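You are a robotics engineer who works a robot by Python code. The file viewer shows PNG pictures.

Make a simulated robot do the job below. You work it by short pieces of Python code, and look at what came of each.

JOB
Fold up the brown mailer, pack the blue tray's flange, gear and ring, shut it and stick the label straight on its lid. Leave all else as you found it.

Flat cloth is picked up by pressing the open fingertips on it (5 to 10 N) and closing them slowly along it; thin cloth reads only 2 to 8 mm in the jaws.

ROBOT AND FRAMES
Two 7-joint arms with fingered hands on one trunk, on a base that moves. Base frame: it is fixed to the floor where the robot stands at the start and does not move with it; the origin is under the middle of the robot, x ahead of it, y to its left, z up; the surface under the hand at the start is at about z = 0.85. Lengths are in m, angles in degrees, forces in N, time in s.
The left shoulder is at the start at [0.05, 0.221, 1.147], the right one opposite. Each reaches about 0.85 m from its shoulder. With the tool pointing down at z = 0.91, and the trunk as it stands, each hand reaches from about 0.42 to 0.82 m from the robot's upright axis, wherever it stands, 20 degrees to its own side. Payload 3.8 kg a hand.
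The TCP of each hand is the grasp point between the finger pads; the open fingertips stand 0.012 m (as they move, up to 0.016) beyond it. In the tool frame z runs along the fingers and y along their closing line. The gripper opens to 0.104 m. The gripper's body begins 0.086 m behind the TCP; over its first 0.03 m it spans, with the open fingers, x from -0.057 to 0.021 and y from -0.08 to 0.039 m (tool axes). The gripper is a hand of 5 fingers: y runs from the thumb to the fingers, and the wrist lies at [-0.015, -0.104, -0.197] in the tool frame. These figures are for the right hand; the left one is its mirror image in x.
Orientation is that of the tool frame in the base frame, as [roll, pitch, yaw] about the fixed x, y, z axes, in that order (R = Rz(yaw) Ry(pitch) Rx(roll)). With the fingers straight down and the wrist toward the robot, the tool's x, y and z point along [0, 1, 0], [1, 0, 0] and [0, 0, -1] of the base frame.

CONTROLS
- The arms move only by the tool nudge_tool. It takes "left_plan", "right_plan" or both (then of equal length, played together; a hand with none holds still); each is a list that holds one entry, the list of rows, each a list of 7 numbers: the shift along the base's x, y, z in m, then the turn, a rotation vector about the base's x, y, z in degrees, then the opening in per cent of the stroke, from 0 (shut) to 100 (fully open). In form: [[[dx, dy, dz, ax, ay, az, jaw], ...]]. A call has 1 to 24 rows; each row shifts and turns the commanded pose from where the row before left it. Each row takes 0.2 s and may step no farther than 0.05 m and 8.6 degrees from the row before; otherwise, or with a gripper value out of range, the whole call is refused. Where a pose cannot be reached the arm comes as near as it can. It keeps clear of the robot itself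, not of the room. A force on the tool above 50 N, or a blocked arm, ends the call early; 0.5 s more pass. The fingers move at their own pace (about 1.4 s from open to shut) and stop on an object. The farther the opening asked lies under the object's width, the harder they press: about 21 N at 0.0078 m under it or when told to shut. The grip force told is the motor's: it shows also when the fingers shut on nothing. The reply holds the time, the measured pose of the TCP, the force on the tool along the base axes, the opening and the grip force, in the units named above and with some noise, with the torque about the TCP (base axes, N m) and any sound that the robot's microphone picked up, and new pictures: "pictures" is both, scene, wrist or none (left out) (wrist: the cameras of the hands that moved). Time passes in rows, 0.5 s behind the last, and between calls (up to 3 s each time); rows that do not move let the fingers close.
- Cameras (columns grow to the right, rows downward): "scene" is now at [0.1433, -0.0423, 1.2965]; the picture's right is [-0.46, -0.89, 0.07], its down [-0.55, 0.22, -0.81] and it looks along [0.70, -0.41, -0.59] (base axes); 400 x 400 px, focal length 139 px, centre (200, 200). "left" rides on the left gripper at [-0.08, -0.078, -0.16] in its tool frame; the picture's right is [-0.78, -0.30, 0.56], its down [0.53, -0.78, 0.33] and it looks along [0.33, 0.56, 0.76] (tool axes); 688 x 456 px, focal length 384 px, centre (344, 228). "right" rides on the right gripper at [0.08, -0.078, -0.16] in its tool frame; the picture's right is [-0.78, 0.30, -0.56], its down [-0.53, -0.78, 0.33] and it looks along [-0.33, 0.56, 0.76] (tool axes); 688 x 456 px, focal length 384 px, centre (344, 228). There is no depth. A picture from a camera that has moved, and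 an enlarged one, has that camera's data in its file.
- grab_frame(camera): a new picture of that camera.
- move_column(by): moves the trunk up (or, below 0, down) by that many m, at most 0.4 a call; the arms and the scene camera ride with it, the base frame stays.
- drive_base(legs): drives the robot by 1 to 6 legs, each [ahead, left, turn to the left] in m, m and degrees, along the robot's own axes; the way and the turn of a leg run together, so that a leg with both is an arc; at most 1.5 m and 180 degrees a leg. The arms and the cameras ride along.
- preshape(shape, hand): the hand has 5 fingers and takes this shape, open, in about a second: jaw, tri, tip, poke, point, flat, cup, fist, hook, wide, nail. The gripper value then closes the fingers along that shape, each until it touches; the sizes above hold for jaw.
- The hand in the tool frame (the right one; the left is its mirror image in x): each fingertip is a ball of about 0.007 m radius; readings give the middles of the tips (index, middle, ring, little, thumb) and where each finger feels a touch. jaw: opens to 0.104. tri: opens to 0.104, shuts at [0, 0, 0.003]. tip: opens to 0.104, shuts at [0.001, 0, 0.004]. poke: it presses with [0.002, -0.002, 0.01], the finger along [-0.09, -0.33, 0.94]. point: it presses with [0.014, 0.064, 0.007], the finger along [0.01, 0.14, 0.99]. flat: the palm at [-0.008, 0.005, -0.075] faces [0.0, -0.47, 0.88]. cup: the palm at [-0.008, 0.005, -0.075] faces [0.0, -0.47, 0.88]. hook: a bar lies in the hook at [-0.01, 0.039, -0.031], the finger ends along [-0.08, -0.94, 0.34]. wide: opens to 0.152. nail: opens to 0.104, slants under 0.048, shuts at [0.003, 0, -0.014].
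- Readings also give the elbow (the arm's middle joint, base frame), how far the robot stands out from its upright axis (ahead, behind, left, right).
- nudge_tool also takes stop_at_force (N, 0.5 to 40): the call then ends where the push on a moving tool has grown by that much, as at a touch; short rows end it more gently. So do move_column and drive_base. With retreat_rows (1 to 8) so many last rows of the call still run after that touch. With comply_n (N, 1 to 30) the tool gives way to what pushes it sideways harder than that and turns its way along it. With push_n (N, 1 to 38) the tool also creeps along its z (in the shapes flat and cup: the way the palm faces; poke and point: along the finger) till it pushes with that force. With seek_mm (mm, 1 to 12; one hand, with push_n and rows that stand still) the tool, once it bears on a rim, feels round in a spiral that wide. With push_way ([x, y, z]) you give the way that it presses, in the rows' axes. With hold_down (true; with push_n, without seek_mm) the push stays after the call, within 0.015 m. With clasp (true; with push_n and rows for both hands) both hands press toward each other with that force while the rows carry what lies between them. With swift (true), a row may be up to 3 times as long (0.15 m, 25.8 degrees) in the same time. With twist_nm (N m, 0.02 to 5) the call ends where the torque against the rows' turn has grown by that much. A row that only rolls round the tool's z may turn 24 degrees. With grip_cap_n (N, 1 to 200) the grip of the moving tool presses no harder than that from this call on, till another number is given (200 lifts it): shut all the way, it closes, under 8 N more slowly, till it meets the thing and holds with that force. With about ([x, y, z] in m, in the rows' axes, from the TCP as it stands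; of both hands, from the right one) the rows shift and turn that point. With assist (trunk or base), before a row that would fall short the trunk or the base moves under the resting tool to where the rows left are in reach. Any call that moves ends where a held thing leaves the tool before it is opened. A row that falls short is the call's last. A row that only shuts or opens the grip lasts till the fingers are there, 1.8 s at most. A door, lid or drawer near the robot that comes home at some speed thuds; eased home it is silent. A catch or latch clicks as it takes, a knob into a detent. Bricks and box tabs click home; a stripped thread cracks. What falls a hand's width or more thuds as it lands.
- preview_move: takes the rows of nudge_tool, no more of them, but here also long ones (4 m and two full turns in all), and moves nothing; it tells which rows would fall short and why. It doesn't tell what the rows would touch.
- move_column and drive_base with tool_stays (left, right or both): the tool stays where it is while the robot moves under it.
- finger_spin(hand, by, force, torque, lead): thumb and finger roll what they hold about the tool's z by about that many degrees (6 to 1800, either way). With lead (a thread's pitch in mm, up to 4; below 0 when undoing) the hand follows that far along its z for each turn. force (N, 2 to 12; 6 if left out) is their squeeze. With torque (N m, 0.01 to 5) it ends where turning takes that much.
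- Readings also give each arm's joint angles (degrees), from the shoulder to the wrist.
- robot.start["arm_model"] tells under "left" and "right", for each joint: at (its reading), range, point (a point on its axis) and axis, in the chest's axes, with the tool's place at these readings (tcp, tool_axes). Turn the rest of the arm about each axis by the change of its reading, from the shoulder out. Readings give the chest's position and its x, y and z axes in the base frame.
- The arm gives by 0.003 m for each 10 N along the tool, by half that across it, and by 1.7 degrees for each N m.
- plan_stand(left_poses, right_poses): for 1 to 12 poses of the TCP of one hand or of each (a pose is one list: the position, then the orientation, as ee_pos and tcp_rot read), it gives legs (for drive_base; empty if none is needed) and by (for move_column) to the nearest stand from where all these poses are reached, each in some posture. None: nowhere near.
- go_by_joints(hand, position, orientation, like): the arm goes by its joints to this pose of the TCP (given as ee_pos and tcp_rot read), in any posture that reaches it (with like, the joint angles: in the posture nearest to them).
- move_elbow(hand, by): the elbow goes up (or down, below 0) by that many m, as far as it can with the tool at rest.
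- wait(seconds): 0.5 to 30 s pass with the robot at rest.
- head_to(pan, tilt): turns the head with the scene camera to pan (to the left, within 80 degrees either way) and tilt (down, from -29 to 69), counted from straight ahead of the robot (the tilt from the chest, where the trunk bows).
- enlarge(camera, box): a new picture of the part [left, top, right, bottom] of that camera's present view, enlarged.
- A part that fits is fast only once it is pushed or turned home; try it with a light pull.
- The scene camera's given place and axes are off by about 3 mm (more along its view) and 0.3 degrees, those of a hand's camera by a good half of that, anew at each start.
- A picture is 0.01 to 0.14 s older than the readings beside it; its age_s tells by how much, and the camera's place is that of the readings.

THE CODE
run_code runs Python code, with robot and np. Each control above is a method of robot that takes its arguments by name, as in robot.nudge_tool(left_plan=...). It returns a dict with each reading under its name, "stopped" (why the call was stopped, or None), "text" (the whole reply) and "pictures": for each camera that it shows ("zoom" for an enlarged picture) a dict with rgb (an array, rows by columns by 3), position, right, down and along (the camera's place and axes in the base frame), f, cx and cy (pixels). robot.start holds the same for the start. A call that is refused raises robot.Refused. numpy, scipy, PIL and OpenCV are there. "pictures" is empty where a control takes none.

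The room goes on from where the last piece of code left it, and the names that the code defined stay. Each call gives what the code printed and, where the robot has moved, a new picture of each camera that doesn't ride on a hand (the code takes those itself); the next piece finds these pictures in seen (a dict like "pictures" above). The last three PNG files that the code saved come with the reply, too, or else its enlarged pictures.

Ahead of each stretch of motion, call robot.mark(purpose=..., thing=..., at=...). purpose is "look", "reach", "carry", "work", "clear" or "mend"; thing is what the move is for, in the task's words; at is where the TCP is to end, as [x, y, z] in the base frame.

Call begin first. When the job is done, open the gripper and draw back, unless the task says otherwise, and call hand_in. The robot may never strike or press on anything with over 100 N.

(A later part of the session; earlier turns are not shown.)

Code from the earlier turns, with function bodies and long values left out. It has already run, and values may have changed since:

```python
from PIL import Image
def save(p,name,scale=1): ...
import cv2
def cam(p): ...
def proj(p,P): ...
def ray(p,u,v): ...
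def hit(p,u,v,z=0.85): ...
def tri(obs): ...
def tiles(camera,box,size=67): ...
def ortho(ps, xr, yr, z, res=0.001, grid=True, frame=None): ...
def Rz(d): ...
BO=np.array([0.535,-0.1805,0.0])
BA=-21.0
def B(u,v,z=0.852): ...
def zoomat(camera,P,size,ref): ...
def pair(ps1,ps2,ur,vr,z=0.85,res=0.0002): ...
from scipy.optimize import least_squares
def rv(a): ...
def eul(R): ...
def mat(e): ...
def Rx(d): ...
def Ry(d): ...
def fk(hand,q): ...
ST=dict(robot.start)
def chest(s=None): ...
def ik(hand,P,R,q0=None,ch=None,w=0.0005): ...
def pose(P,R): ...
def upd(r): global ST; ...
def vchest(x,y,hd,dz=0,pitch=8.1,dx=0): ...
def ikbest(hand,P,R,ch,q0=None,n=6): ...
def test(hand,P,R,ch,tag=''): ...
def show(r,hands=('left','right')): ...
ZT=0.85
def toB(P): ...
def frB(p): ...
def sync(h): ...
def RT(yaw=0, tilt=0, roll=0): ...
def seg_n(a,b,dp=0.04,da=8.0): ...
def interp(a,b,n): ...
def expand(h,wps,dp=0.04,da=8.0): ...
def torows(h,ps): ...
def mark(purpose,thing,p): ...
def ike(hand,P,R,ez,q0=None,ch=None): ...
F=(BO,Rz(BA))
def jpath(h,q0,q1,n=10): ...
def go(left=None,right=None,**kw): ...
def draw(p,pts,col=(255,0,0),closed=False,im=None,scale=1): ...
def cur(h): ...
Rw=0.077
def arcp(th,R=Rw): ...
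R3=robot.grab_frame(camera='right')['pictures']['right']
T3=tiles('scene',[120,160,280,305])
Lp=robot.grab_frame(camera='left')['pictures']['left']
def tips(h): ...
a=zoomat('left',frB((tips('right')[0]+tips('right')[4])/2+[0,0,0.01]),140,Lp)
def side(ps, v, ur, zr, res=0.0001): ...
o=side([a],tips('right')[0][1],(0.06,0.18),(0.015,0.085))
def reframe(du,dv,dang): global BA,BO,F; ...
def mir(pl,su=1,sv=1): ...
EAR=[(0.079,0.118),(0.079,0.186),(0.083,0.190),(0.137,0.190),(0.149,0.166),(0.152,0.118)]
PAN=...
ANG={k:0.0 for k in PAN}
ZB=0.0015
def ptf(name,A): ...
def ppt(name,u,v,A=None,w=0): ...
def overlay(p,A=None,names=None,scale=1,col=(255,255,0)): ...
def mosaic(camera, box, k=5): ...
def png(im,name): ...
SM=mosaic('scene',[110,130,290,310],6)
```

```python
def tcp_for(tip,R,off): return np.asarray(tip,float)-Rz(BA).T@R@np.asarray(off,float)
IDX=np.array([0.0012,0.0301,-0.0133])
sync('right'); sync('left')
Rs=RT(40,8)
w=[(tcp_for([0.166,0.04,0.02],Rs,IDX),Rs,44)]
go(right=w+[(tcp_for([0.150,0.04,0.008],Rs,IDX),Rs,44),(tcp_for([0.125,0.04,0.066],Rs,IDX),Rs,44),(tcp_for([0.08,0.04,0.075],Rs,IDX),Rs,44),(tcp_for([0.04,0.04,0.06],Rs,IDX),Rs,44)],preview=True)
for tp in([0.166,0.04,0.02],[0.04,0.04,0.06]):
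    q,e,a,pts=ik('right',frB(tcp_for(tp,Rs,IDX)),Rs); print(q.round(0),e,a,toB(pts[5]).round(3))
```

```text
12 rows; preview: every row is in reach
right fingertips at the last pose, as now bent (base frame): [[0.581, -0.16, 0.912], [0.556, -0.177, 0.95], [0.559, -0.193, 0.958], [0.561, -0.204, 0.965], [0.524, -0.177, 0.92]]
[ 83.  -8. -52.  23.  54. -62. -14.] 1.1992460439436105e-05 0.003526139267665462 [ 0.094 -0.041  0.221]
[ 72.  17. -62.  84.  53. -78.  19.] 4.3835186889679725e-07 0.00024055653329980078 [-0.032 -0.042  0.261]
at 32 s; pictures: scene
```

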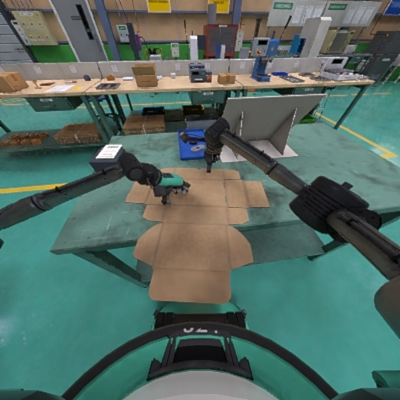

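```python
mark('work','brown mailer',cur('left'))
r=go(left=[(None,None,None,3)],push_n=14,hold_down=True,quiet=True)
Rs=RT(36,7)
mark('mend','brown mailer',tcp_for([0.165,0.032,0.008],Rs,IDX))
r=go(right=[(tcp_for([0.165,0.032,0.016],Rs,IDX),Rs,44)])
r=go(right=[(tcp_for([0.165,0.032,0.005],Rs,IDX),Rs,44,6)],stop_at_force=3); show(r,['left'])
R3=robot.grab_frame(camera='right')['pictures']['right']
o=ortho([R3],(0.08,0.22),(-0.08,0.14),0.8515,res=0.0002,frame=F,grid=0.02); png(o,'o.png')
```

```text
t 35.4 stopped: None
  >> right joints allow a turn about the tool's z of: [50.0, -10.0]
right box [0.141  0.0128 0.008 ] F(box) [-0.7 -1.  -0.9] w 0.0445 g 0.1 nail q [80.2, -2.1, -57.6, 34.2, 54.9, -62.0, -3.9] elb [-0.2  -0.2   0.22]
    right joints allow a turn about the tool's z of [50.0, -10.0]
    idx [0.1656 0.0317 0.0184] thumb [ 0.1172 -0.0034  0.0249]
    right cmd-meas mm [-0.7 -0.3 -1.5] deg 0.6
t 37.1 stopped: None
  >> right joints allow a turn about the tool's z of: [50.0, -10.0]
right box [ 0.1402  0.0122 -0.0028] F(box) [1.  0.3 0.4] w 0.0445 g 0.1 nail q [80.7, -1.8, -62.4, 33.0, 59.1, -59.5, -3.7] elb [-0.2  -0.2   0.22]
    right_touch [[0.0053, 0.0279, -0.0067], None, None, None, None]
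    right joints allow a turn about the tool's z of [50.0, -10.0]
    idx [0.1648 0.0312 0.0076] thumb [ 0.1164 -0.0039  0.0141]
    right cmd-meas mm [ 0.   0.3 -1.7] deg 0.6
t 37.1 stopped: None
  >> right joints allow a turn about the tool's z of: [50.0, -10.0]
left box [-0.0429  0.0776  0.0024] F(box) [-1.1  0.4 13.7] w 0.054 g 0.0 nail q [67.1, 50.5, -69.9, 108.1, 67.7, -54.3, 4.4] elb [-0.33  0.41  0.2 ]
    left_still pressing with 14
    left_touch [[-0.0034, 0.0322, -0.0008], None, None, None, [0.0032, -0.0308, -0.0016]]
    idx [-0.0198  0.052   0.0114] thumb [-0.0669  0.1037  0.0119]
at 37 s; pictures: scene, o.png
```

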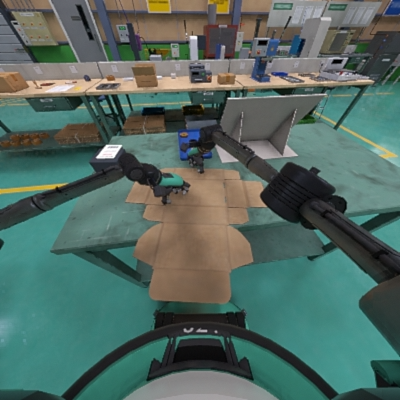

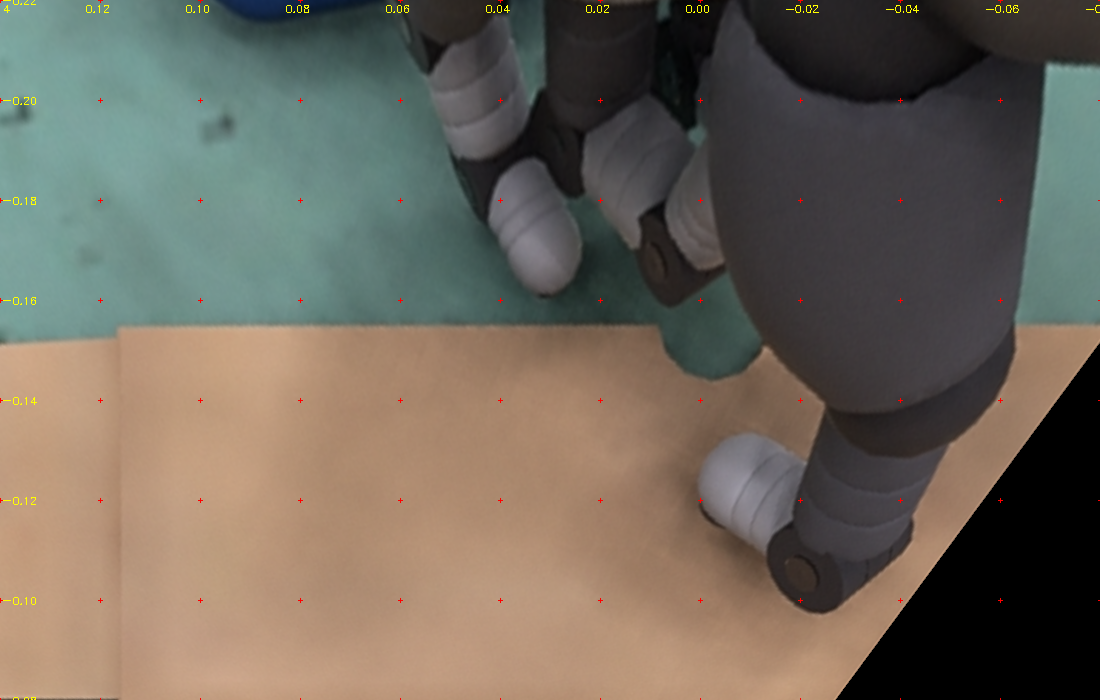

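```python
mark('work','brown mailer',cur('right')+[-0.009,0,0])
p=cur('right')
r=go(right=[(None,None,None,2),(p+[-0.0095,0,0],None,None,8),(None,None,None,2)],push_n=4); show(r,['left']); print(r['right_fingertips'][0])
R3=robot.grab_frame(camera='right')['pictures']['right']
a=zoomat('right',frB([0.155,0.03,0.003]),115,R3); save(a,'z1.png',1.5)
o=ortho([R3],(0.08,0.22),(-0.08,0.14),0.8515,res=0.0002,frame=F,grid=0.02); png(o,'o.png')
```

```text
t 39.7 stopped: None
  >> right joints allow a turn about the tool's z of: [60.0, -20.0]
right box [ 0.1337  0.0127 -0.0036] F(box) [ 3.4 -0.1  4.9] w 0.0457 g 0.1 nail q [78.8, 1.6, -63.0, 40.5, 57.5, -60.6, 0.3] elb [-0.2  -0.22  0.22]
    right_mean force [2.92, -2.08, 4.52]
    right_touch [[0.0043, 0.0279, -0.0063], None, None, None, None]
    right joints allow a turn about the tool's z of [60.0, -20.0]
    idx [0.16   0.0326 0.0069] thumb [ 0.1101 -0.0029  0.0145]
    right cmd-meas mm [0. 0. 0.] deg 0.0
t 39.7 stopped: None
  >> right joints allow a turn about the tool's z of: [60.0, -20.0]
left box [-0.0425  0.0774  0.0022] F(box) [ 0.9 -0.4 14.5] w 0.0537 g 0.0 nail q [67.1, 50.5, -69.9, 108.2, 67.5, -54.4, 4.7] elb [-0.33  0.41  0.2 ]
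    left_mean force [0.89, -0.04, 13.7]
    left_still pressing with 14
    left_touch [[-0.0024, 0.0328, -0.0003], None, None, None, [0.0045, -0.0313, -0.0021]]
    idx [-0.0193  0.0515  0.0122] thumb [-0.0661  0.1031  0.0131]
[0.0006, 0.0317, -0.014]
z1.png (1032, 684) {'position': [0.5785, -0.1552, 1.0152], 'right': [0.5122, -0.6824, 0.5215], 'down': [-0.6744, -0.6956, -0.2478], 'along': [0.5318, -0.2248, -0.8164], 'f': 2296.7, 'cx': 245.3, 'cy': 96.4, 'age_s': 0.025}
at 40 s; pictures: scene, z1.png, o.png
```

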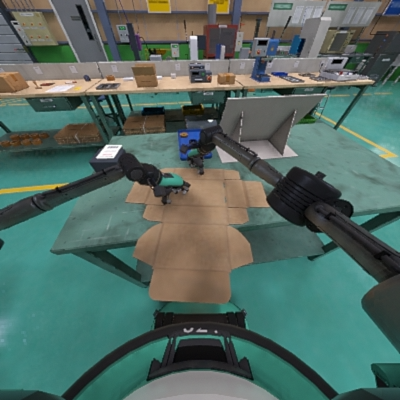

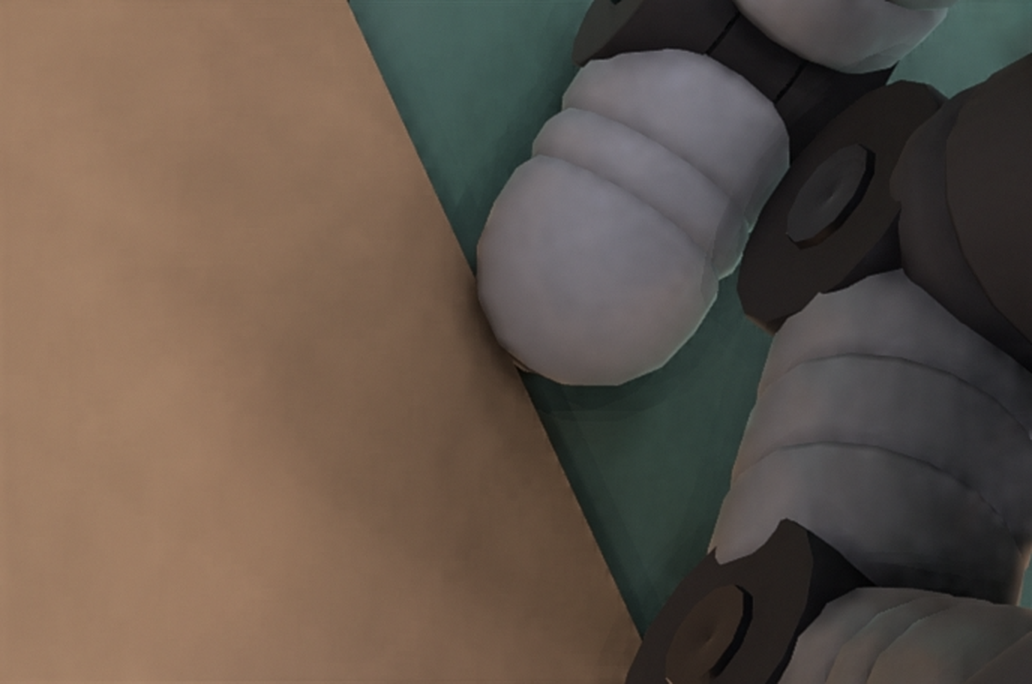

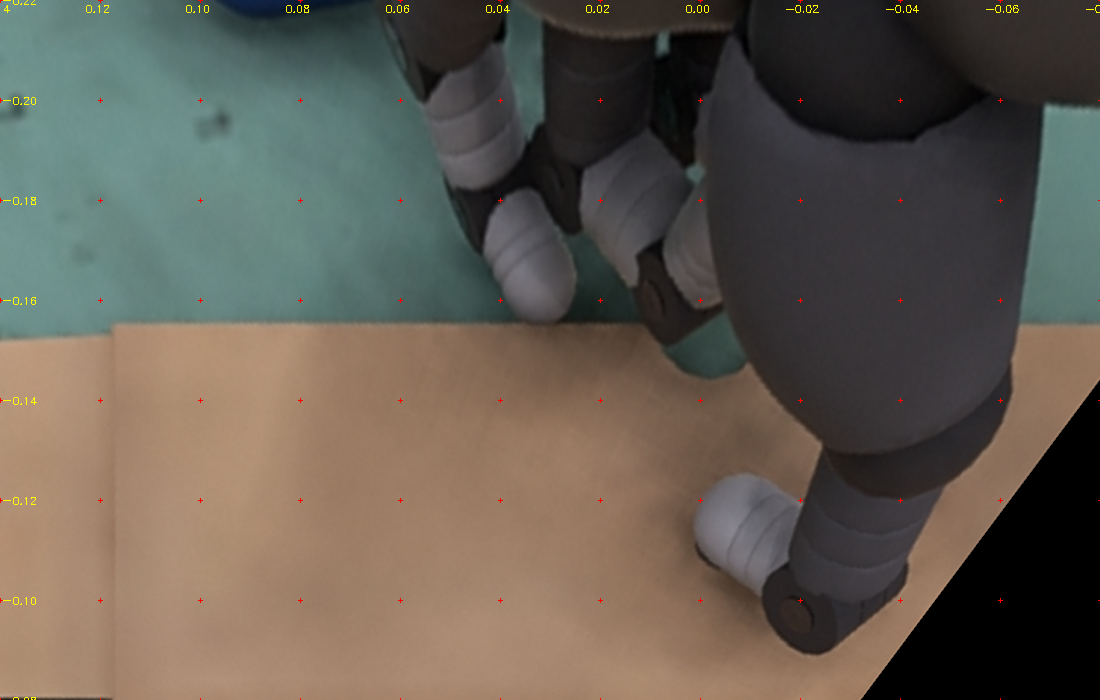

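```python
p=cur('right')
r=go(right=[(p+[-0.004,0,0],None,None,5),(None,None,None,2)],push_n=4); show(r,['left']); print(r['right_fingertips'][0])
R3=robot.grab_frame(camera='right')['pictures']['right']
a=zoomat('right',frB([0.155,0.03,0.003]),115,R3); save(a,'z1.png',1.5)
o=ortho([R3],(0.08,0.22),(-0.08,0.14),0.8515,res=0.0002,frame=F,grid=0.02); png(o,'o.png')
```

```text
t 41.6 stopped: None
  >> right joints allow a turn about the tool's z of: [60.0, -20.0]
right box [ 0.1291  0.0125 -0.0038] F(box) [ 7.8 -0.8  2.5] w 0.0457 g 0.1 nail q [78.4, 2.5, -63.1, 42.6, 57.0, -61.2, 1.6] elb [-0.2  -0.23  0.21]
    right_mean force [6.55, -4.09, 2.68]
    right_touch [[0.0025, 0.0276, -0.0079], None, None, None, None]
    right joints allow a turn about the tool's z of [60.0, -20.0]
    idx [0.1555 0.0324 0.0066] thumb [ 0.1055 -0.003   0.0143]
    right cmd-meas mm [0. 0. 0.] deg 0.0
t 41.6 stopped: None
  >> right joints allow a turn about the tool's z of: [60.0, -20.0]
left box [-0.043   0.0775  0.0022] F(box) [-2.6 -0.6 15. ] w 0.0537 g 0.0 nail q [67.2, 50.5, -69.9, 108.3, 67.5, -54.5, 4.8] elb [-0.33  0.41  0.2 ]
    left_mean force [-1.44, 1.06, 14.93]
    left_still pressing with 14
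    left_touch [[-0.004, 0.0308, -0.0011], None, None, None, [0.0034, -0.0319, -0.0024]]
    idx [-0.0209  0.0524  0.0122] thumb [-0.0686  0.1033  0.0126]
[0.0006, 0.0317, -0.014]
z1.png (1032, 684) {'position': [0.5757, -0.1546, 1.0139], 'right': [0.5124, -0.6831, 0.5204], 'down': [-0.6778, -0.6938, -0.2432], 'along': [0.5272, -0.228, -0.8186], 'f': 2296.7, 'cx': 215.4, 'cy': 132.3, 'age_s': 0.017}
at 42 s; pictures: scene, z1.png, o.png
```

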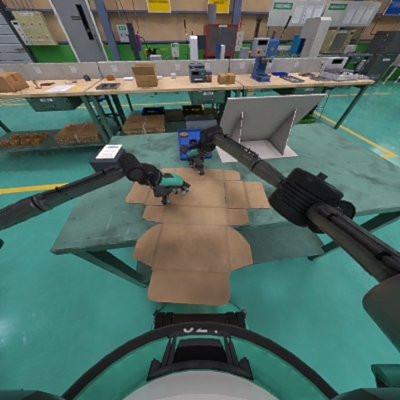

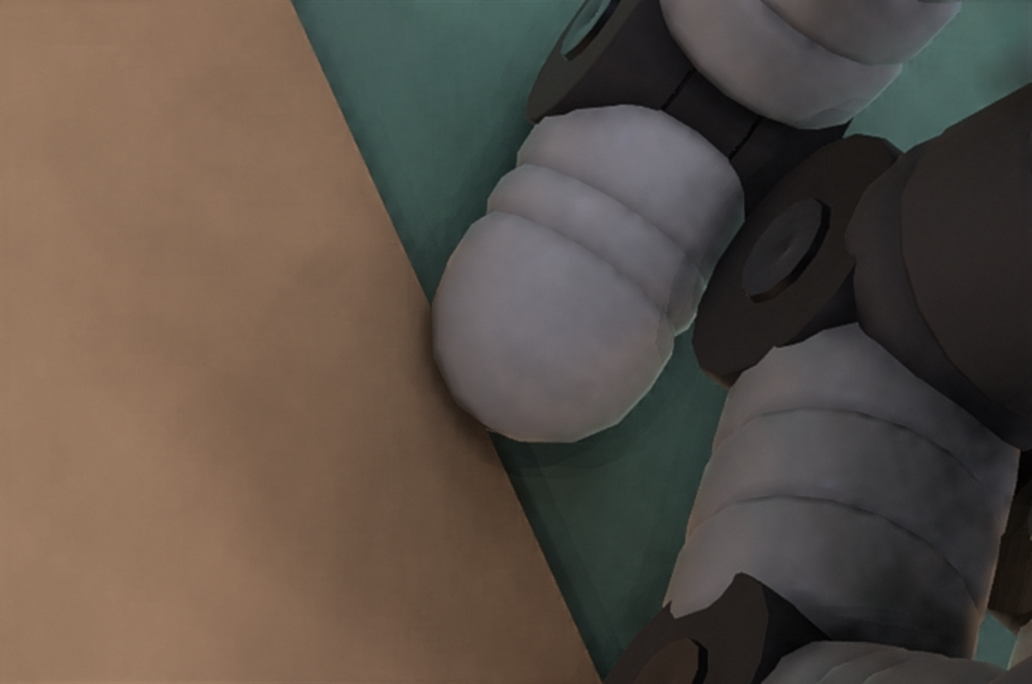

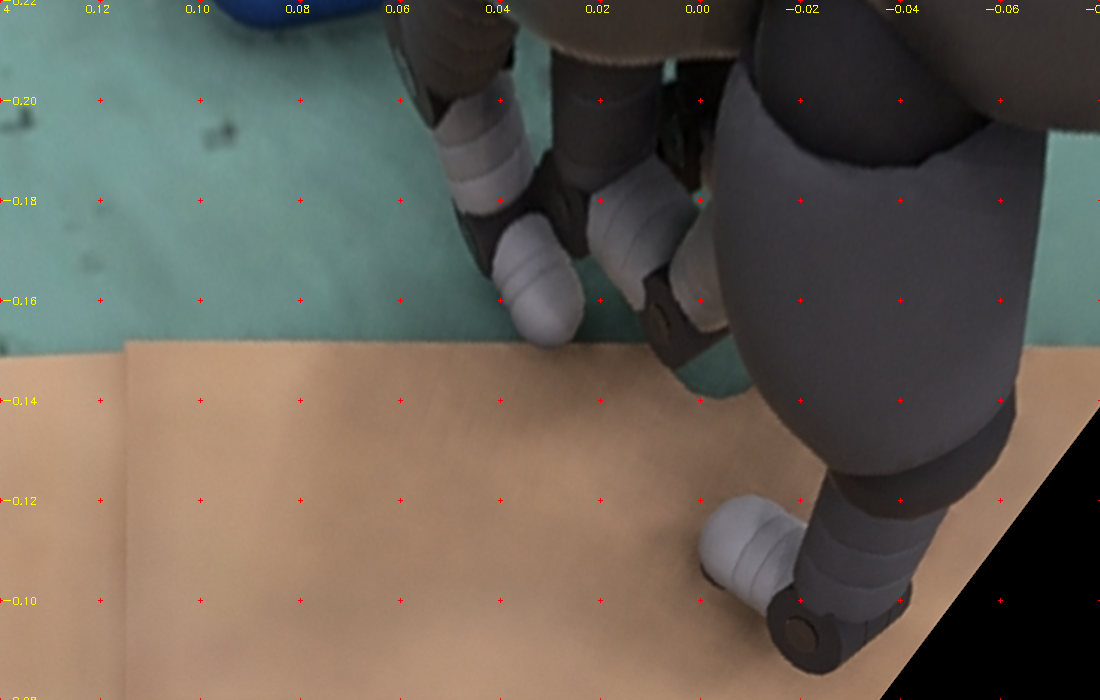

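```python
p0=cur('right').copy()
r=go(right=[(p0+[-0.0005,0,0.003],None,None),(p0+[-0.0012,0,0.006],None,None),(p0+[-0.002,0,0.010],None,None),(None,None,None,2)]); show(r,['left']); print(r['right_fingertips'][0])
R3=robot.grab_frame(camera='right')['pictures']['right']
a=zoomat('right',frB([0.153,0.03,0.01]),115,R3); save(a,'z1.png',1.5)
SM=mosaic('scene',[150,140,260,200],6); png(overlay(SM,scale=1.5),'o.png')
```

```text
t 43.0 stopped: None
  >> right joints allow a turn about the tool's z of: [60.0, -20.0]
right box [0.1286 0.0091 0.0046] F(box) [ 8.7 -0.7 -0.7] w 0.0444 g 0.0 nail q [78.8, 3.2, -63.0, 44.1, 56.7, -62.8, 2.5] elb [-0.2  -0.23  0.21]
    right_mean force [7.28, -4.53, -1.51]
    right_touch [[0.0028, 0.0266, -0.0075], None, None, None, None]
    right joints allow a turn about the tool's z of [60.0, -20.0]
    idx [0.154  0.0286 0.014 ] thumb [ 0.1051 -0.0062  0.023 ]
    right cmd-meas mm [-1.5  3.4  1.6] deg 0.5
t 43.0 stopped: None
  >> right joints allow a turn about the tool's z of: [60.0, -20.0]
left box [-0.0445  0.0765  0.0011] F(box) [-4.8  1.5 13.5] w 0.0537 g 0.1 nail q [67.1, 50.6, -69.9, 108.6, 67.5, -54.5, 4.9] elb [-0.33  0.41  0.2 ]
    left_mean force [-4.07, 2.79, 14.45]
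    left_still pressing with 14
    left_touch [[-0.0035, 0.0312, -0.0006], None, None, None, [0.0026, -0.0314, -0.0025]]
    idx [-0.0217  0.053   0.0108] thumb [-0.0681  0.1025  0.0115]
[0.0009, 0.0307, -0.0132]
z1.png (1032, 684) {'position': [0.5761, -0.1552, 1.0231], 'right': [0.5147, -0.6795, 0.5229], 'down': [-0.6796, -0.6951, -0.2342], 'along': [0.5226, -0.2349, -0.8196], 'f': 2296.7, 'cx': 257.3, 'cy': 138.3, 'age_s': 0.045}
at 43 s; pictures: scene, z1.png, o.png
```

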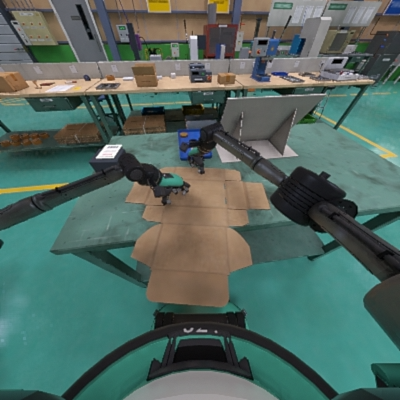

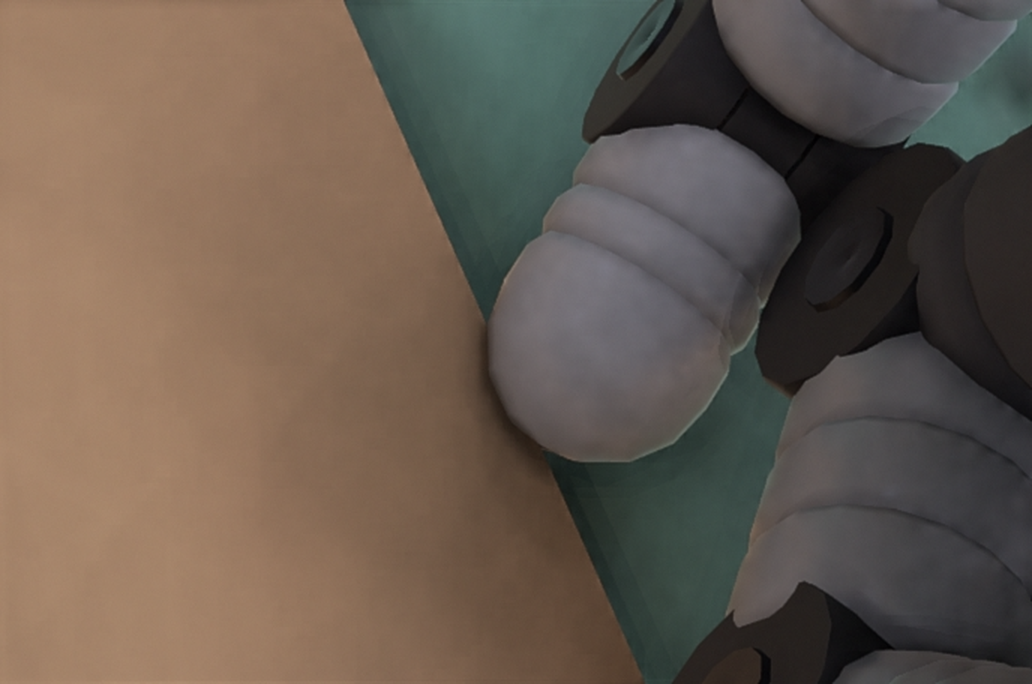

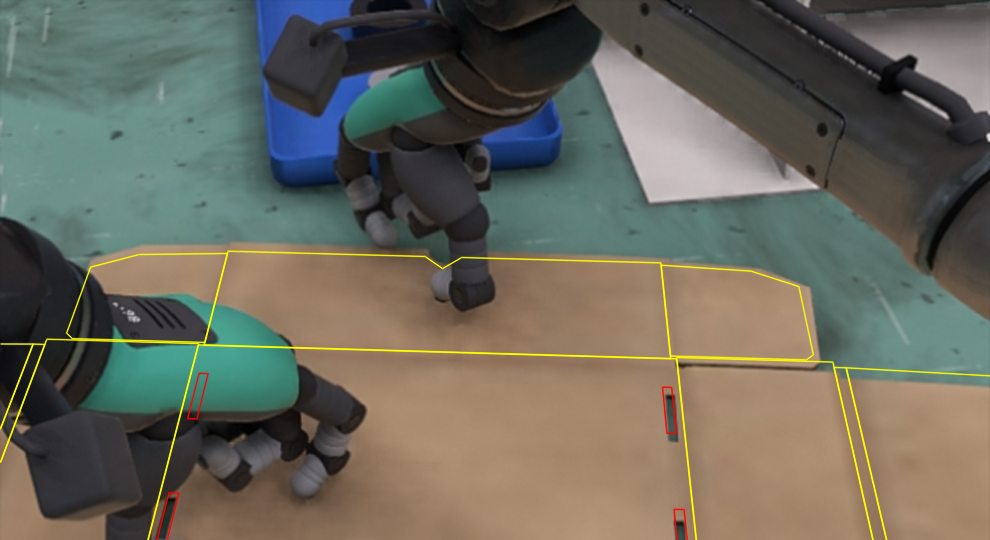

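```python
p0=cur('right').copy(); th0=6.0
def arcp(th,dR=0):
    t=np.radians(th); t0=np.radians(th0); return p0+np.array([(Rw+dR)*np.cos(t)-Rw*np.cos(t0),0,(Rw+dR)*np.sin(t)-Rw*np.sin(t0)])
mark('work','brown mailer',arcp(55))
r=go(right=[(arcp(t,0.0008*min(1,(t-6)/20)),None,None) for t in (11,17,23,29,35,41,48,55)]+[(None,None,None,2)]); show(r,['left']); print(r['right_fingertips'][0])
R3=robot.grab_frame(camera='right')['pictures']['right']
ANG.update(front=55,du=-0.004,yaw=-0.5)
png(overlay(R3,scale=1.5),'R.png')
SM=mosaic('scene',[150,130,260,200],6); png(overlay(SM,scale=1.5),'o.png')
```

```text
t 45.5 stopped: None
  >> right joints allow a turn about the tool's z of: [80.0, -40.0]
right box [0.0942 0.0119 0.0604] F(box) [ 3.5 -1.2  0.9] w 0.0437 g 0.0 nail q [79.1, 10.4, -61.8, 62.6, 55.5, -72.2, 11.3] elb [-0.2  -0.27  0.22]
    right_mean force [3.66, -2.65, 0.03]
    right_touch [[0.0032, 0.0258, -0.0074], None, None, None, None]
    right joints allow a turn about the tool's z of [80.0, -40.0]
    idx [0.1184 0.0302 0.0709] thumb [ 0.0712 -0.0035  0.0774]
    right cmd-meas mm [1.  0.6 1.5] deg 0.5
t 45.5 stopped: None
  >> right joints allow a turn about the tool's z of: [80.0, -40.0]
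left box [-0.0448  0.0766  0.0013] F(box) [-6.2  1.  14.2] w 0.0543 g 0.1 nail q [67.0, 50.6, -69.9, 108.5, 67.4, -54.4, 5.0] elb [-0.33  0.41  0.2 ]
    left_mean force [-4.71, 2.98, 13.66]
    left_still pressing with 14
    left_touch [[-0.0025, 0.0333, -0.001], None, None, None, [0.0042, -0.0324, -0.0022]]
    idx [-0.0215  0.0509  0.0106] thumb [-0.0685  0.1025  0.0116]
[0.0004, 0.0289, -0.014]
at 45 s; pictures: scene, R.png, o.png
```

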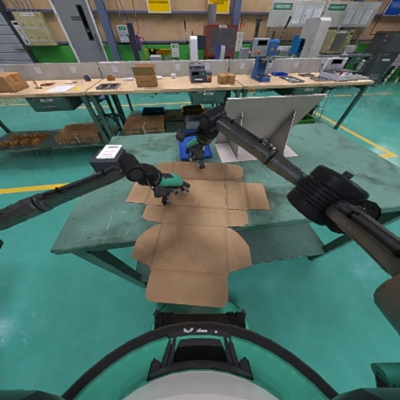

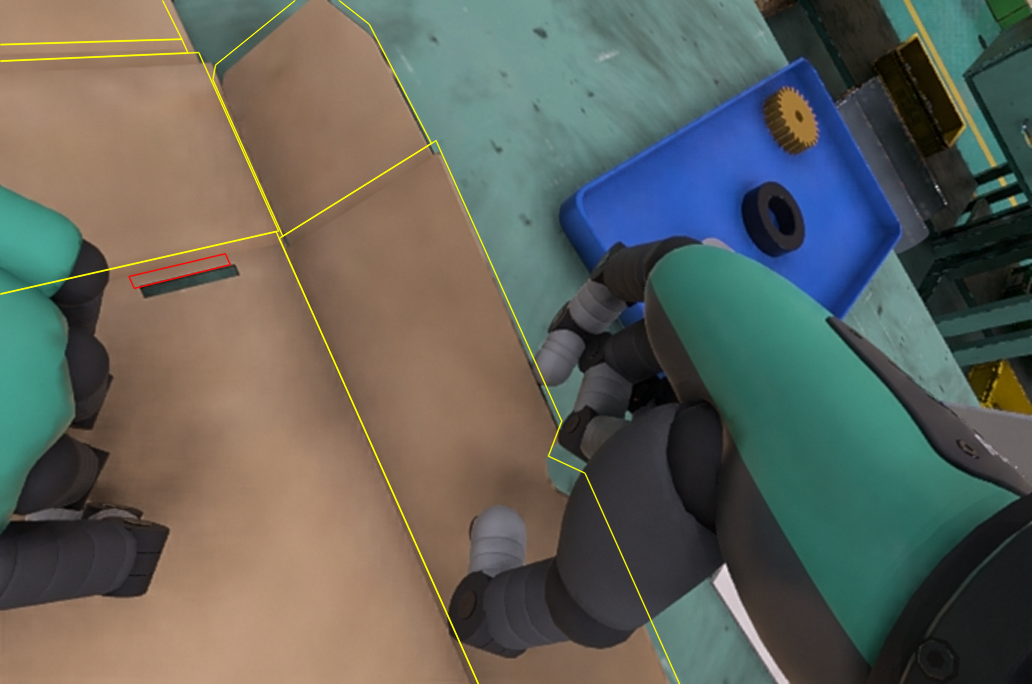

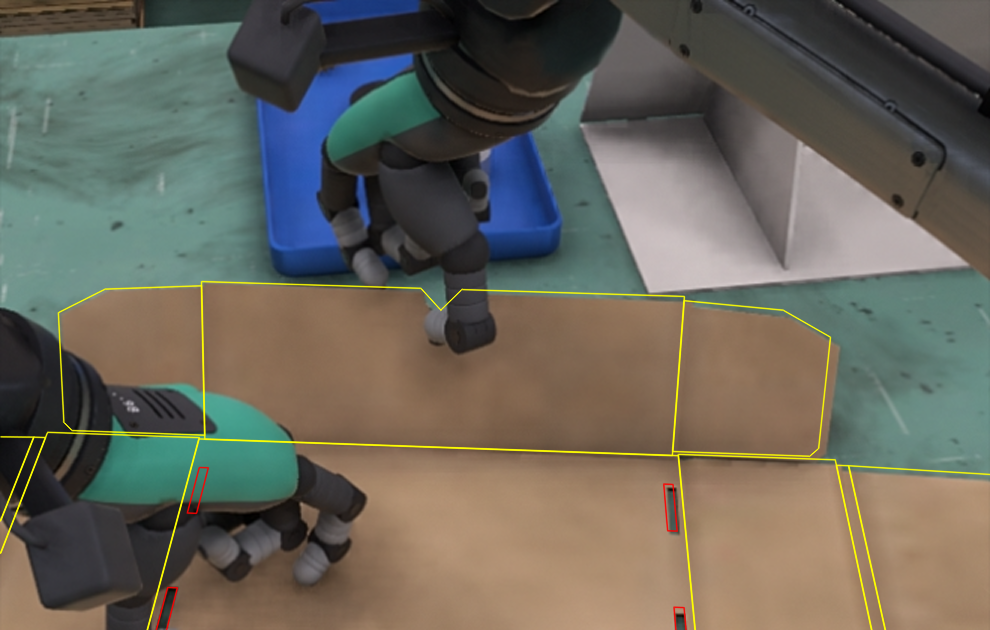

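```python
mark('work','brown mailer',arcp(100))
r=go(right=[(arcp(t,0.0003),None,None) for t in (62,70,78,86,93,100)]+[(None,None,None,2)]); show(r,['left'])
R3=robot.grab_frame(camera='right')['pictures']['right']
ANG.update(front=100,du=-0.004,dv=-0.0025,yaw=-0.6)
png(overlay(R3,scale=1.5),'R.png')
```

```text
t 47.6 stopped: None
  >> right joints allow a turn about the tool's z of: [110.0, -70.0]
right box [0.0343 0.0136 0.0739] F(box) [ 0.3  0.3 -0.3] w 0.0445 g 0.1 nail q [76.6, 17.7, -63.0, 82.2, 54.5, -78.0, 22.0] elb [-0.21 -0.3   0.2 ]
    right_mean force [0.08, -0.08, -0.13]
    right joints allow a turn about the tool's z of [110.0, -70.0]
    idx [0.0586 0.034  0.0843] thumb [ 0.0113 -0.002   0.0909]
    right cmd-meas mm [ 2.8 -1.1  0.4] deg 0.6
t 47.6 stopped: None
  >> right joints allow a turn about the tool's z of: [110.0, -70.0]
left box [-0.0443  0.0768  0.0009] F(box) [-3.7  0.2 14.2] w 0.0541 g 0.2 nail q [67.0, 50.6, -69.8, 108.5, 67.4, -54.2, 4.9] elb [-0.32  0.41  0.2 ]
    left_mean force [-3.66, 1.77, 12.9]
    left_still pressing with 14
    left_touch [[-0.0029, 0.0338, -0.0013], None, None, None, [0.0043, -0.0309, -0.0023]]
    idx [-0.0207  0.0514  0.011 ] thumb [-0.0679  0.1027  0.011 ]
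at 48 s; pictures: scene, R.png
```

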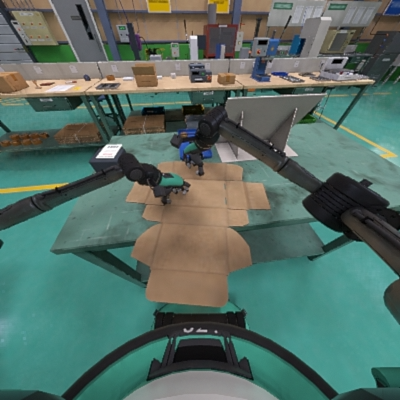

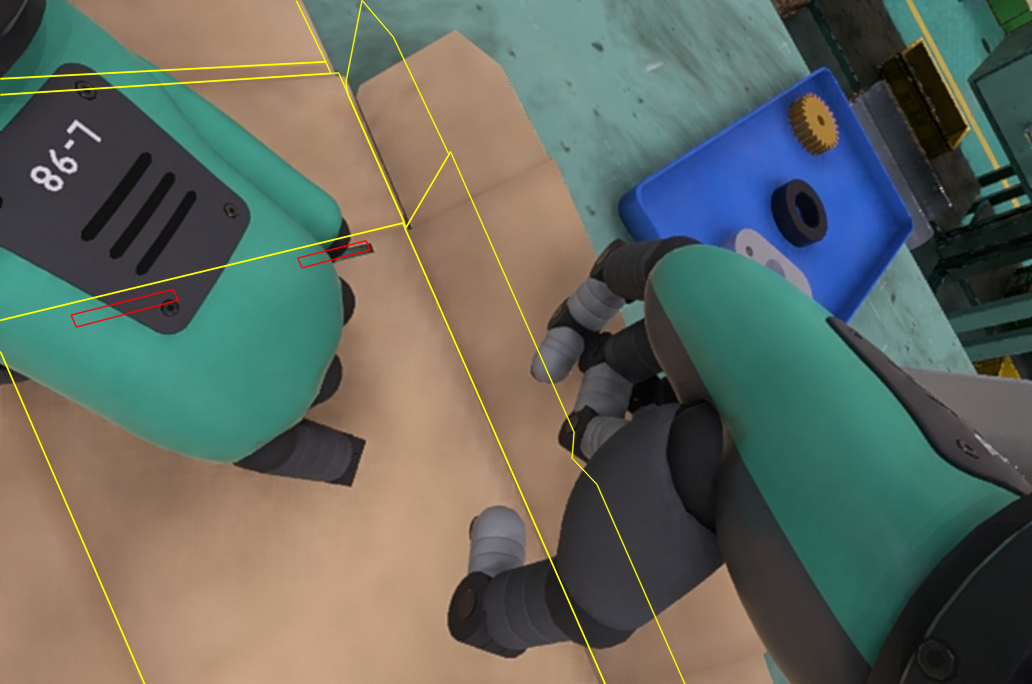

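```python
def fit(obs,keys,A=None):
    A=dict(A or ANG)
    sc=np.array([0.001 if k in('du','dv') else 1.0 for k in keys])
    def f(x):
        A.update(dict(zip(keys,x*sc)))
        return np.concatenate([(proj(p,frB(ppt(n,u,v,A)))-[px,py])/p['f']*400 for n,u,v,p,px,py in obs])
    s=least_squares(f,np.array([A.get(k,0) for k in keys])/sc); res=f(s.x)
    print({k:round(float(A[k]),4) for k in keys},'rms',np.sqrt(np.mean(res**2)).round(2)); return A
ANG=fit([('front',0.154,0.118,R3,552/1.5,158/1.5),('feL',0.137,0.190,R3,456/1.5,30/1.5),('feL',0.149,0.166,R3,501/1.5,66/1.5),('front',0.079,0.118,R3,410/1.5,228/1.5),('base',0.056,0.1125,R3,372/1.5,252/1.5)],['front','du','dv'])
SM=mosaic('scene',[120,130,280,230],6); png(overlay(SM,scale=1.3),'o.png')
```

```text
{'front': 44.6624, 'du': -0.0042, 'dv': -0.0034} rms 0.63
at 48 s; pictures: o.png
```

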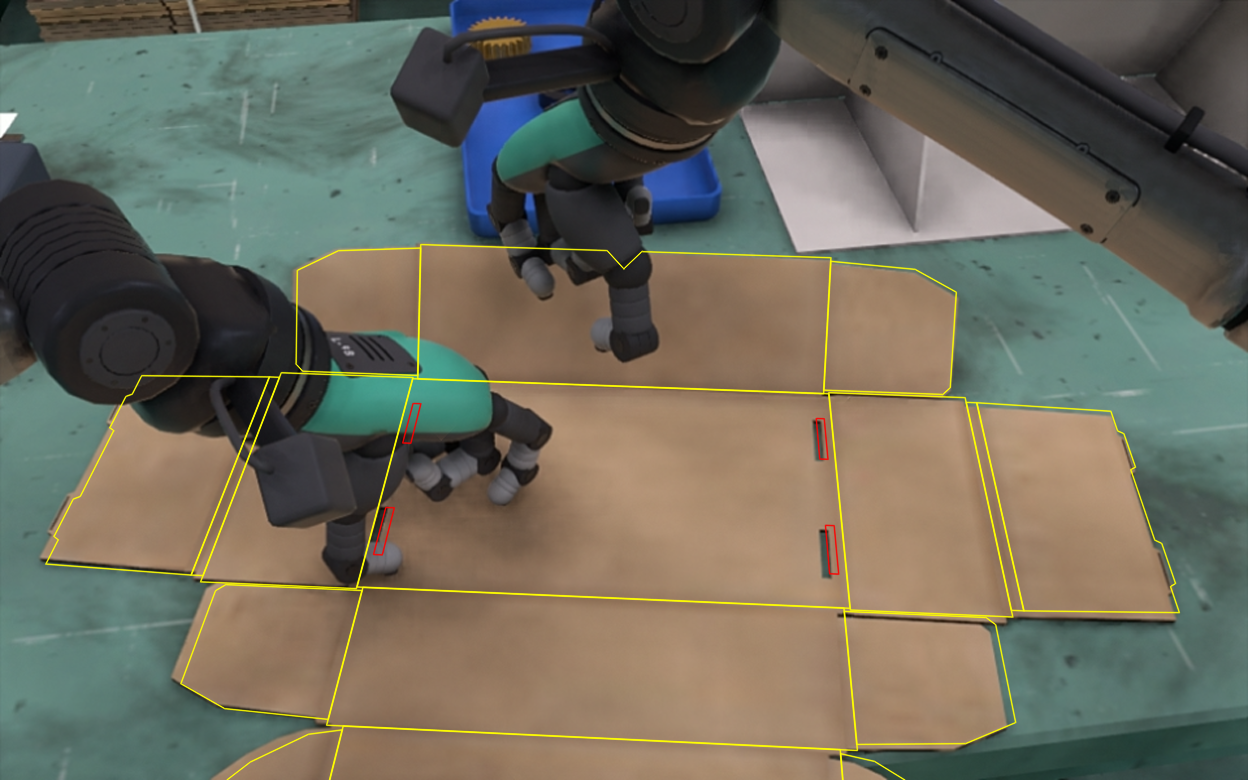

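```python
reframe(-0.0045,-0.0015,-0.8); ANG.update(du=0,dv=0,yaw=0)
sync('right')
IDXO=np.array([0.0001,0.0578,0.0027])
def frontC(th,v=0.0):
    t=np.radians(th); H=np.array([0.077,v,ZB])
    if th<90: return H+np.array([0.077*np.cos(t)+0.009,0,0.077*np.sin(t)-0.015])
    return H+0.062*np.array([np.cos(t),0,np.sin(t)])+0.0088*np.array([np.sin(t),0,-np.cos(t)])
Rs=RT(20,0); vv=-0.03
wp=[(tcp_for([0.11,0.0,0.082],RT(28,3),IDXO),RT(28,3),100,4),(tcp_for([0.150,vv,0.07],Rs,IDXO),Rs,100,3),(tcp_for(frontC(45,vv)+[0.006,0,0],Rs,IDXO),Rs,100,2)]
wp+=[(tcp_for(frontC(t,vv),Rs,IDXO),Rs,100) for t in (50,60,70,80,90,99,107,115)]
go(right=wp,preview=True)
mark('work','brown mailer',wp[-1][0])
r=go(right=wp+[(None,None,None,2)]); show(r,['left'])
SM=mosaic('scene',[120,130,280,230],6); png(overlay(SM,dict(ANG,front=115),scale=1.3),'o.png')
R3=robot.grab_frame(camera='right')['pictures']['right']; png(overlay(R3,dict(ANG,front=115),scale=1.5),'R.png')
```

```text
17 rows; preview: every row is in reach
right fingertips at the last pose, as now bent (base frame): [[0.537, -0.228, 0.928], [0.502, -0.236, 0.962], [0.498, -0.252, 0.969], [0.495, -0.263, 0.976], [0.477, -0.224, 0.928]]
t 51.5 stopped: None
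  >> right joints allow a turn about the tool's z of: [150.0, -140.0]
right box [ 0.0048 -0.0501  0.0638] F(box) [2.7 1.6 0.9] w 0.0955 g 0.1 nail q [67.6, 33.2, -61.0, 106.4, 41.8, -80.4, 45.2] elb [-0.23 -0.38  0.18]
    right_mean force [2.67, 0.11, 0.55]
    right_touch [[0.0041, 0.0469, -0.0086], None, None, None, None]
    right joints allow a turn about the tool's z of [150.0, -140.0]
    idx [ 0.0588 -0.0308  0.0603] thumb [-0.0521 -0.0704  0.0637]
    right cmd-meas mm [-0.3  0.2  0.3] deg 0.3
t 51.5 stopped: None
  >> right joints allow a turn about the tool's z of: [150.0, -140.0]
left box [-0.0405  0.0775  0.0011] F(box) [-3.1 -0.4 14.2] w 0.0541 g 0.0 nail q [67.0, 50.5, -69.9, 108.3, 67.5, -54.2, 4.7] elb [-0.33  0.4   0.2 ]
    left_mean force [-2.49, 1.22, 14.57]
    left_still pressing with 14
    left_touch [[-0.0027, 0.0326, -0.001], None, None, None, [0.0038, -0.0313, -0.0023]]
    idx [-0.0171  0.0521  0.0101] thumb [-0.0644  0.1032  0.0112]
at 54 s; pictures: scene, o.png, R.png
```

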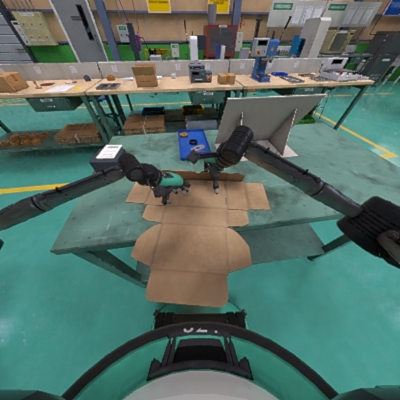

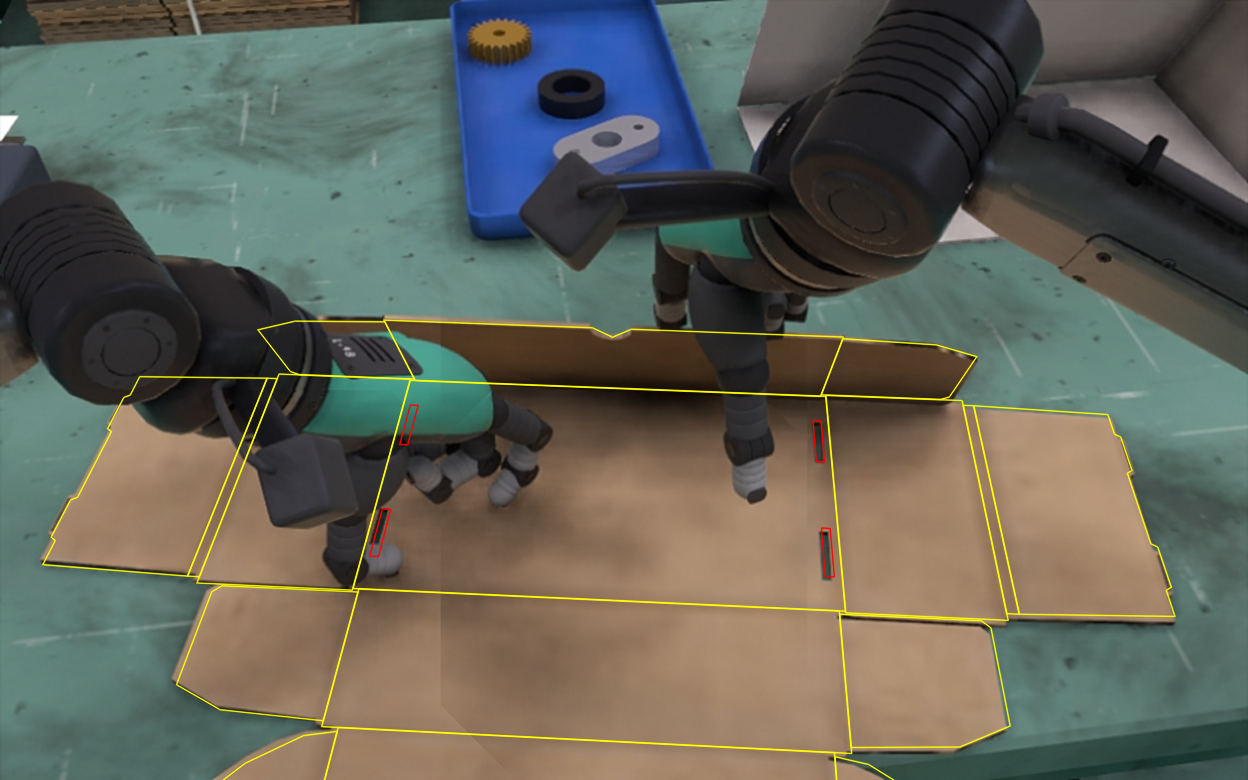

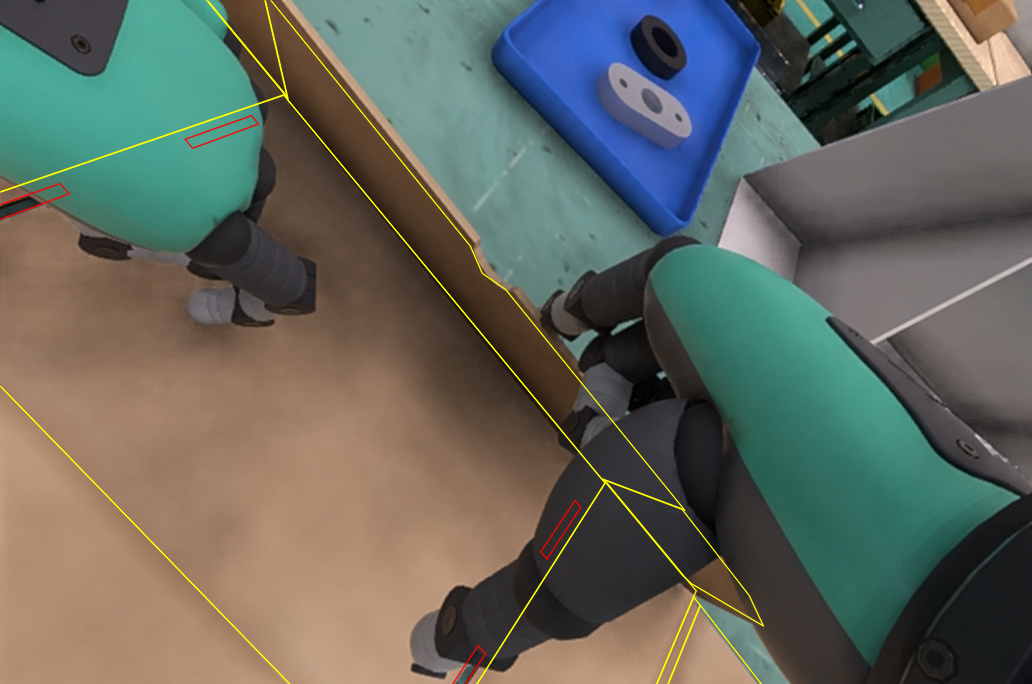

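```python
wp=[(tcp_for(frontC(t,vv),Rs,IDXO),Rs,100) for t in (105,95,85,72)]
r=go(right=wp+[(None,None,None,2)]); 
SM=mosaic('scene',[120,130,280,230],6); png(overlay(SM,dict(ANG,front=85),scale=1.3),'o.png')
R3=robot.grab_frame(camera='right')['pictures']['right']; png(overlay(R3,dict(ANG,front=85),scale=1.5),'R.png')
```

```text
t 56.9 stopped: None
  >> right joints allow a turn about the tool's z of: [120.0, -100.0]
right box [ 0.0573 -0.0515  0.0635] F(box) [1.2 0.3 0.2] w 0.0971 g 0.0 nail q [71.2, 29.0, -61.5, 93.5, 44.2, -75.7, 38.9] elb [-0.22 -0.36  0.19]
    right_mean force [0.78, -0.22, 1.01]
    right_touch [[0.0042, 0.0461, -0.0117], None, None, None, None]
    right joints allow a turn about the tool's z of [120.0, -100.0]
    idx [ 0.1136 -0.0316  0.0616] thumb [ 0.0004 -0.0719  0.0637]
    right cmd-meas mm [-1.8  1.6 -1.1] deg 0.4
at 59 s; pictures: scene, o.png, R.png
```

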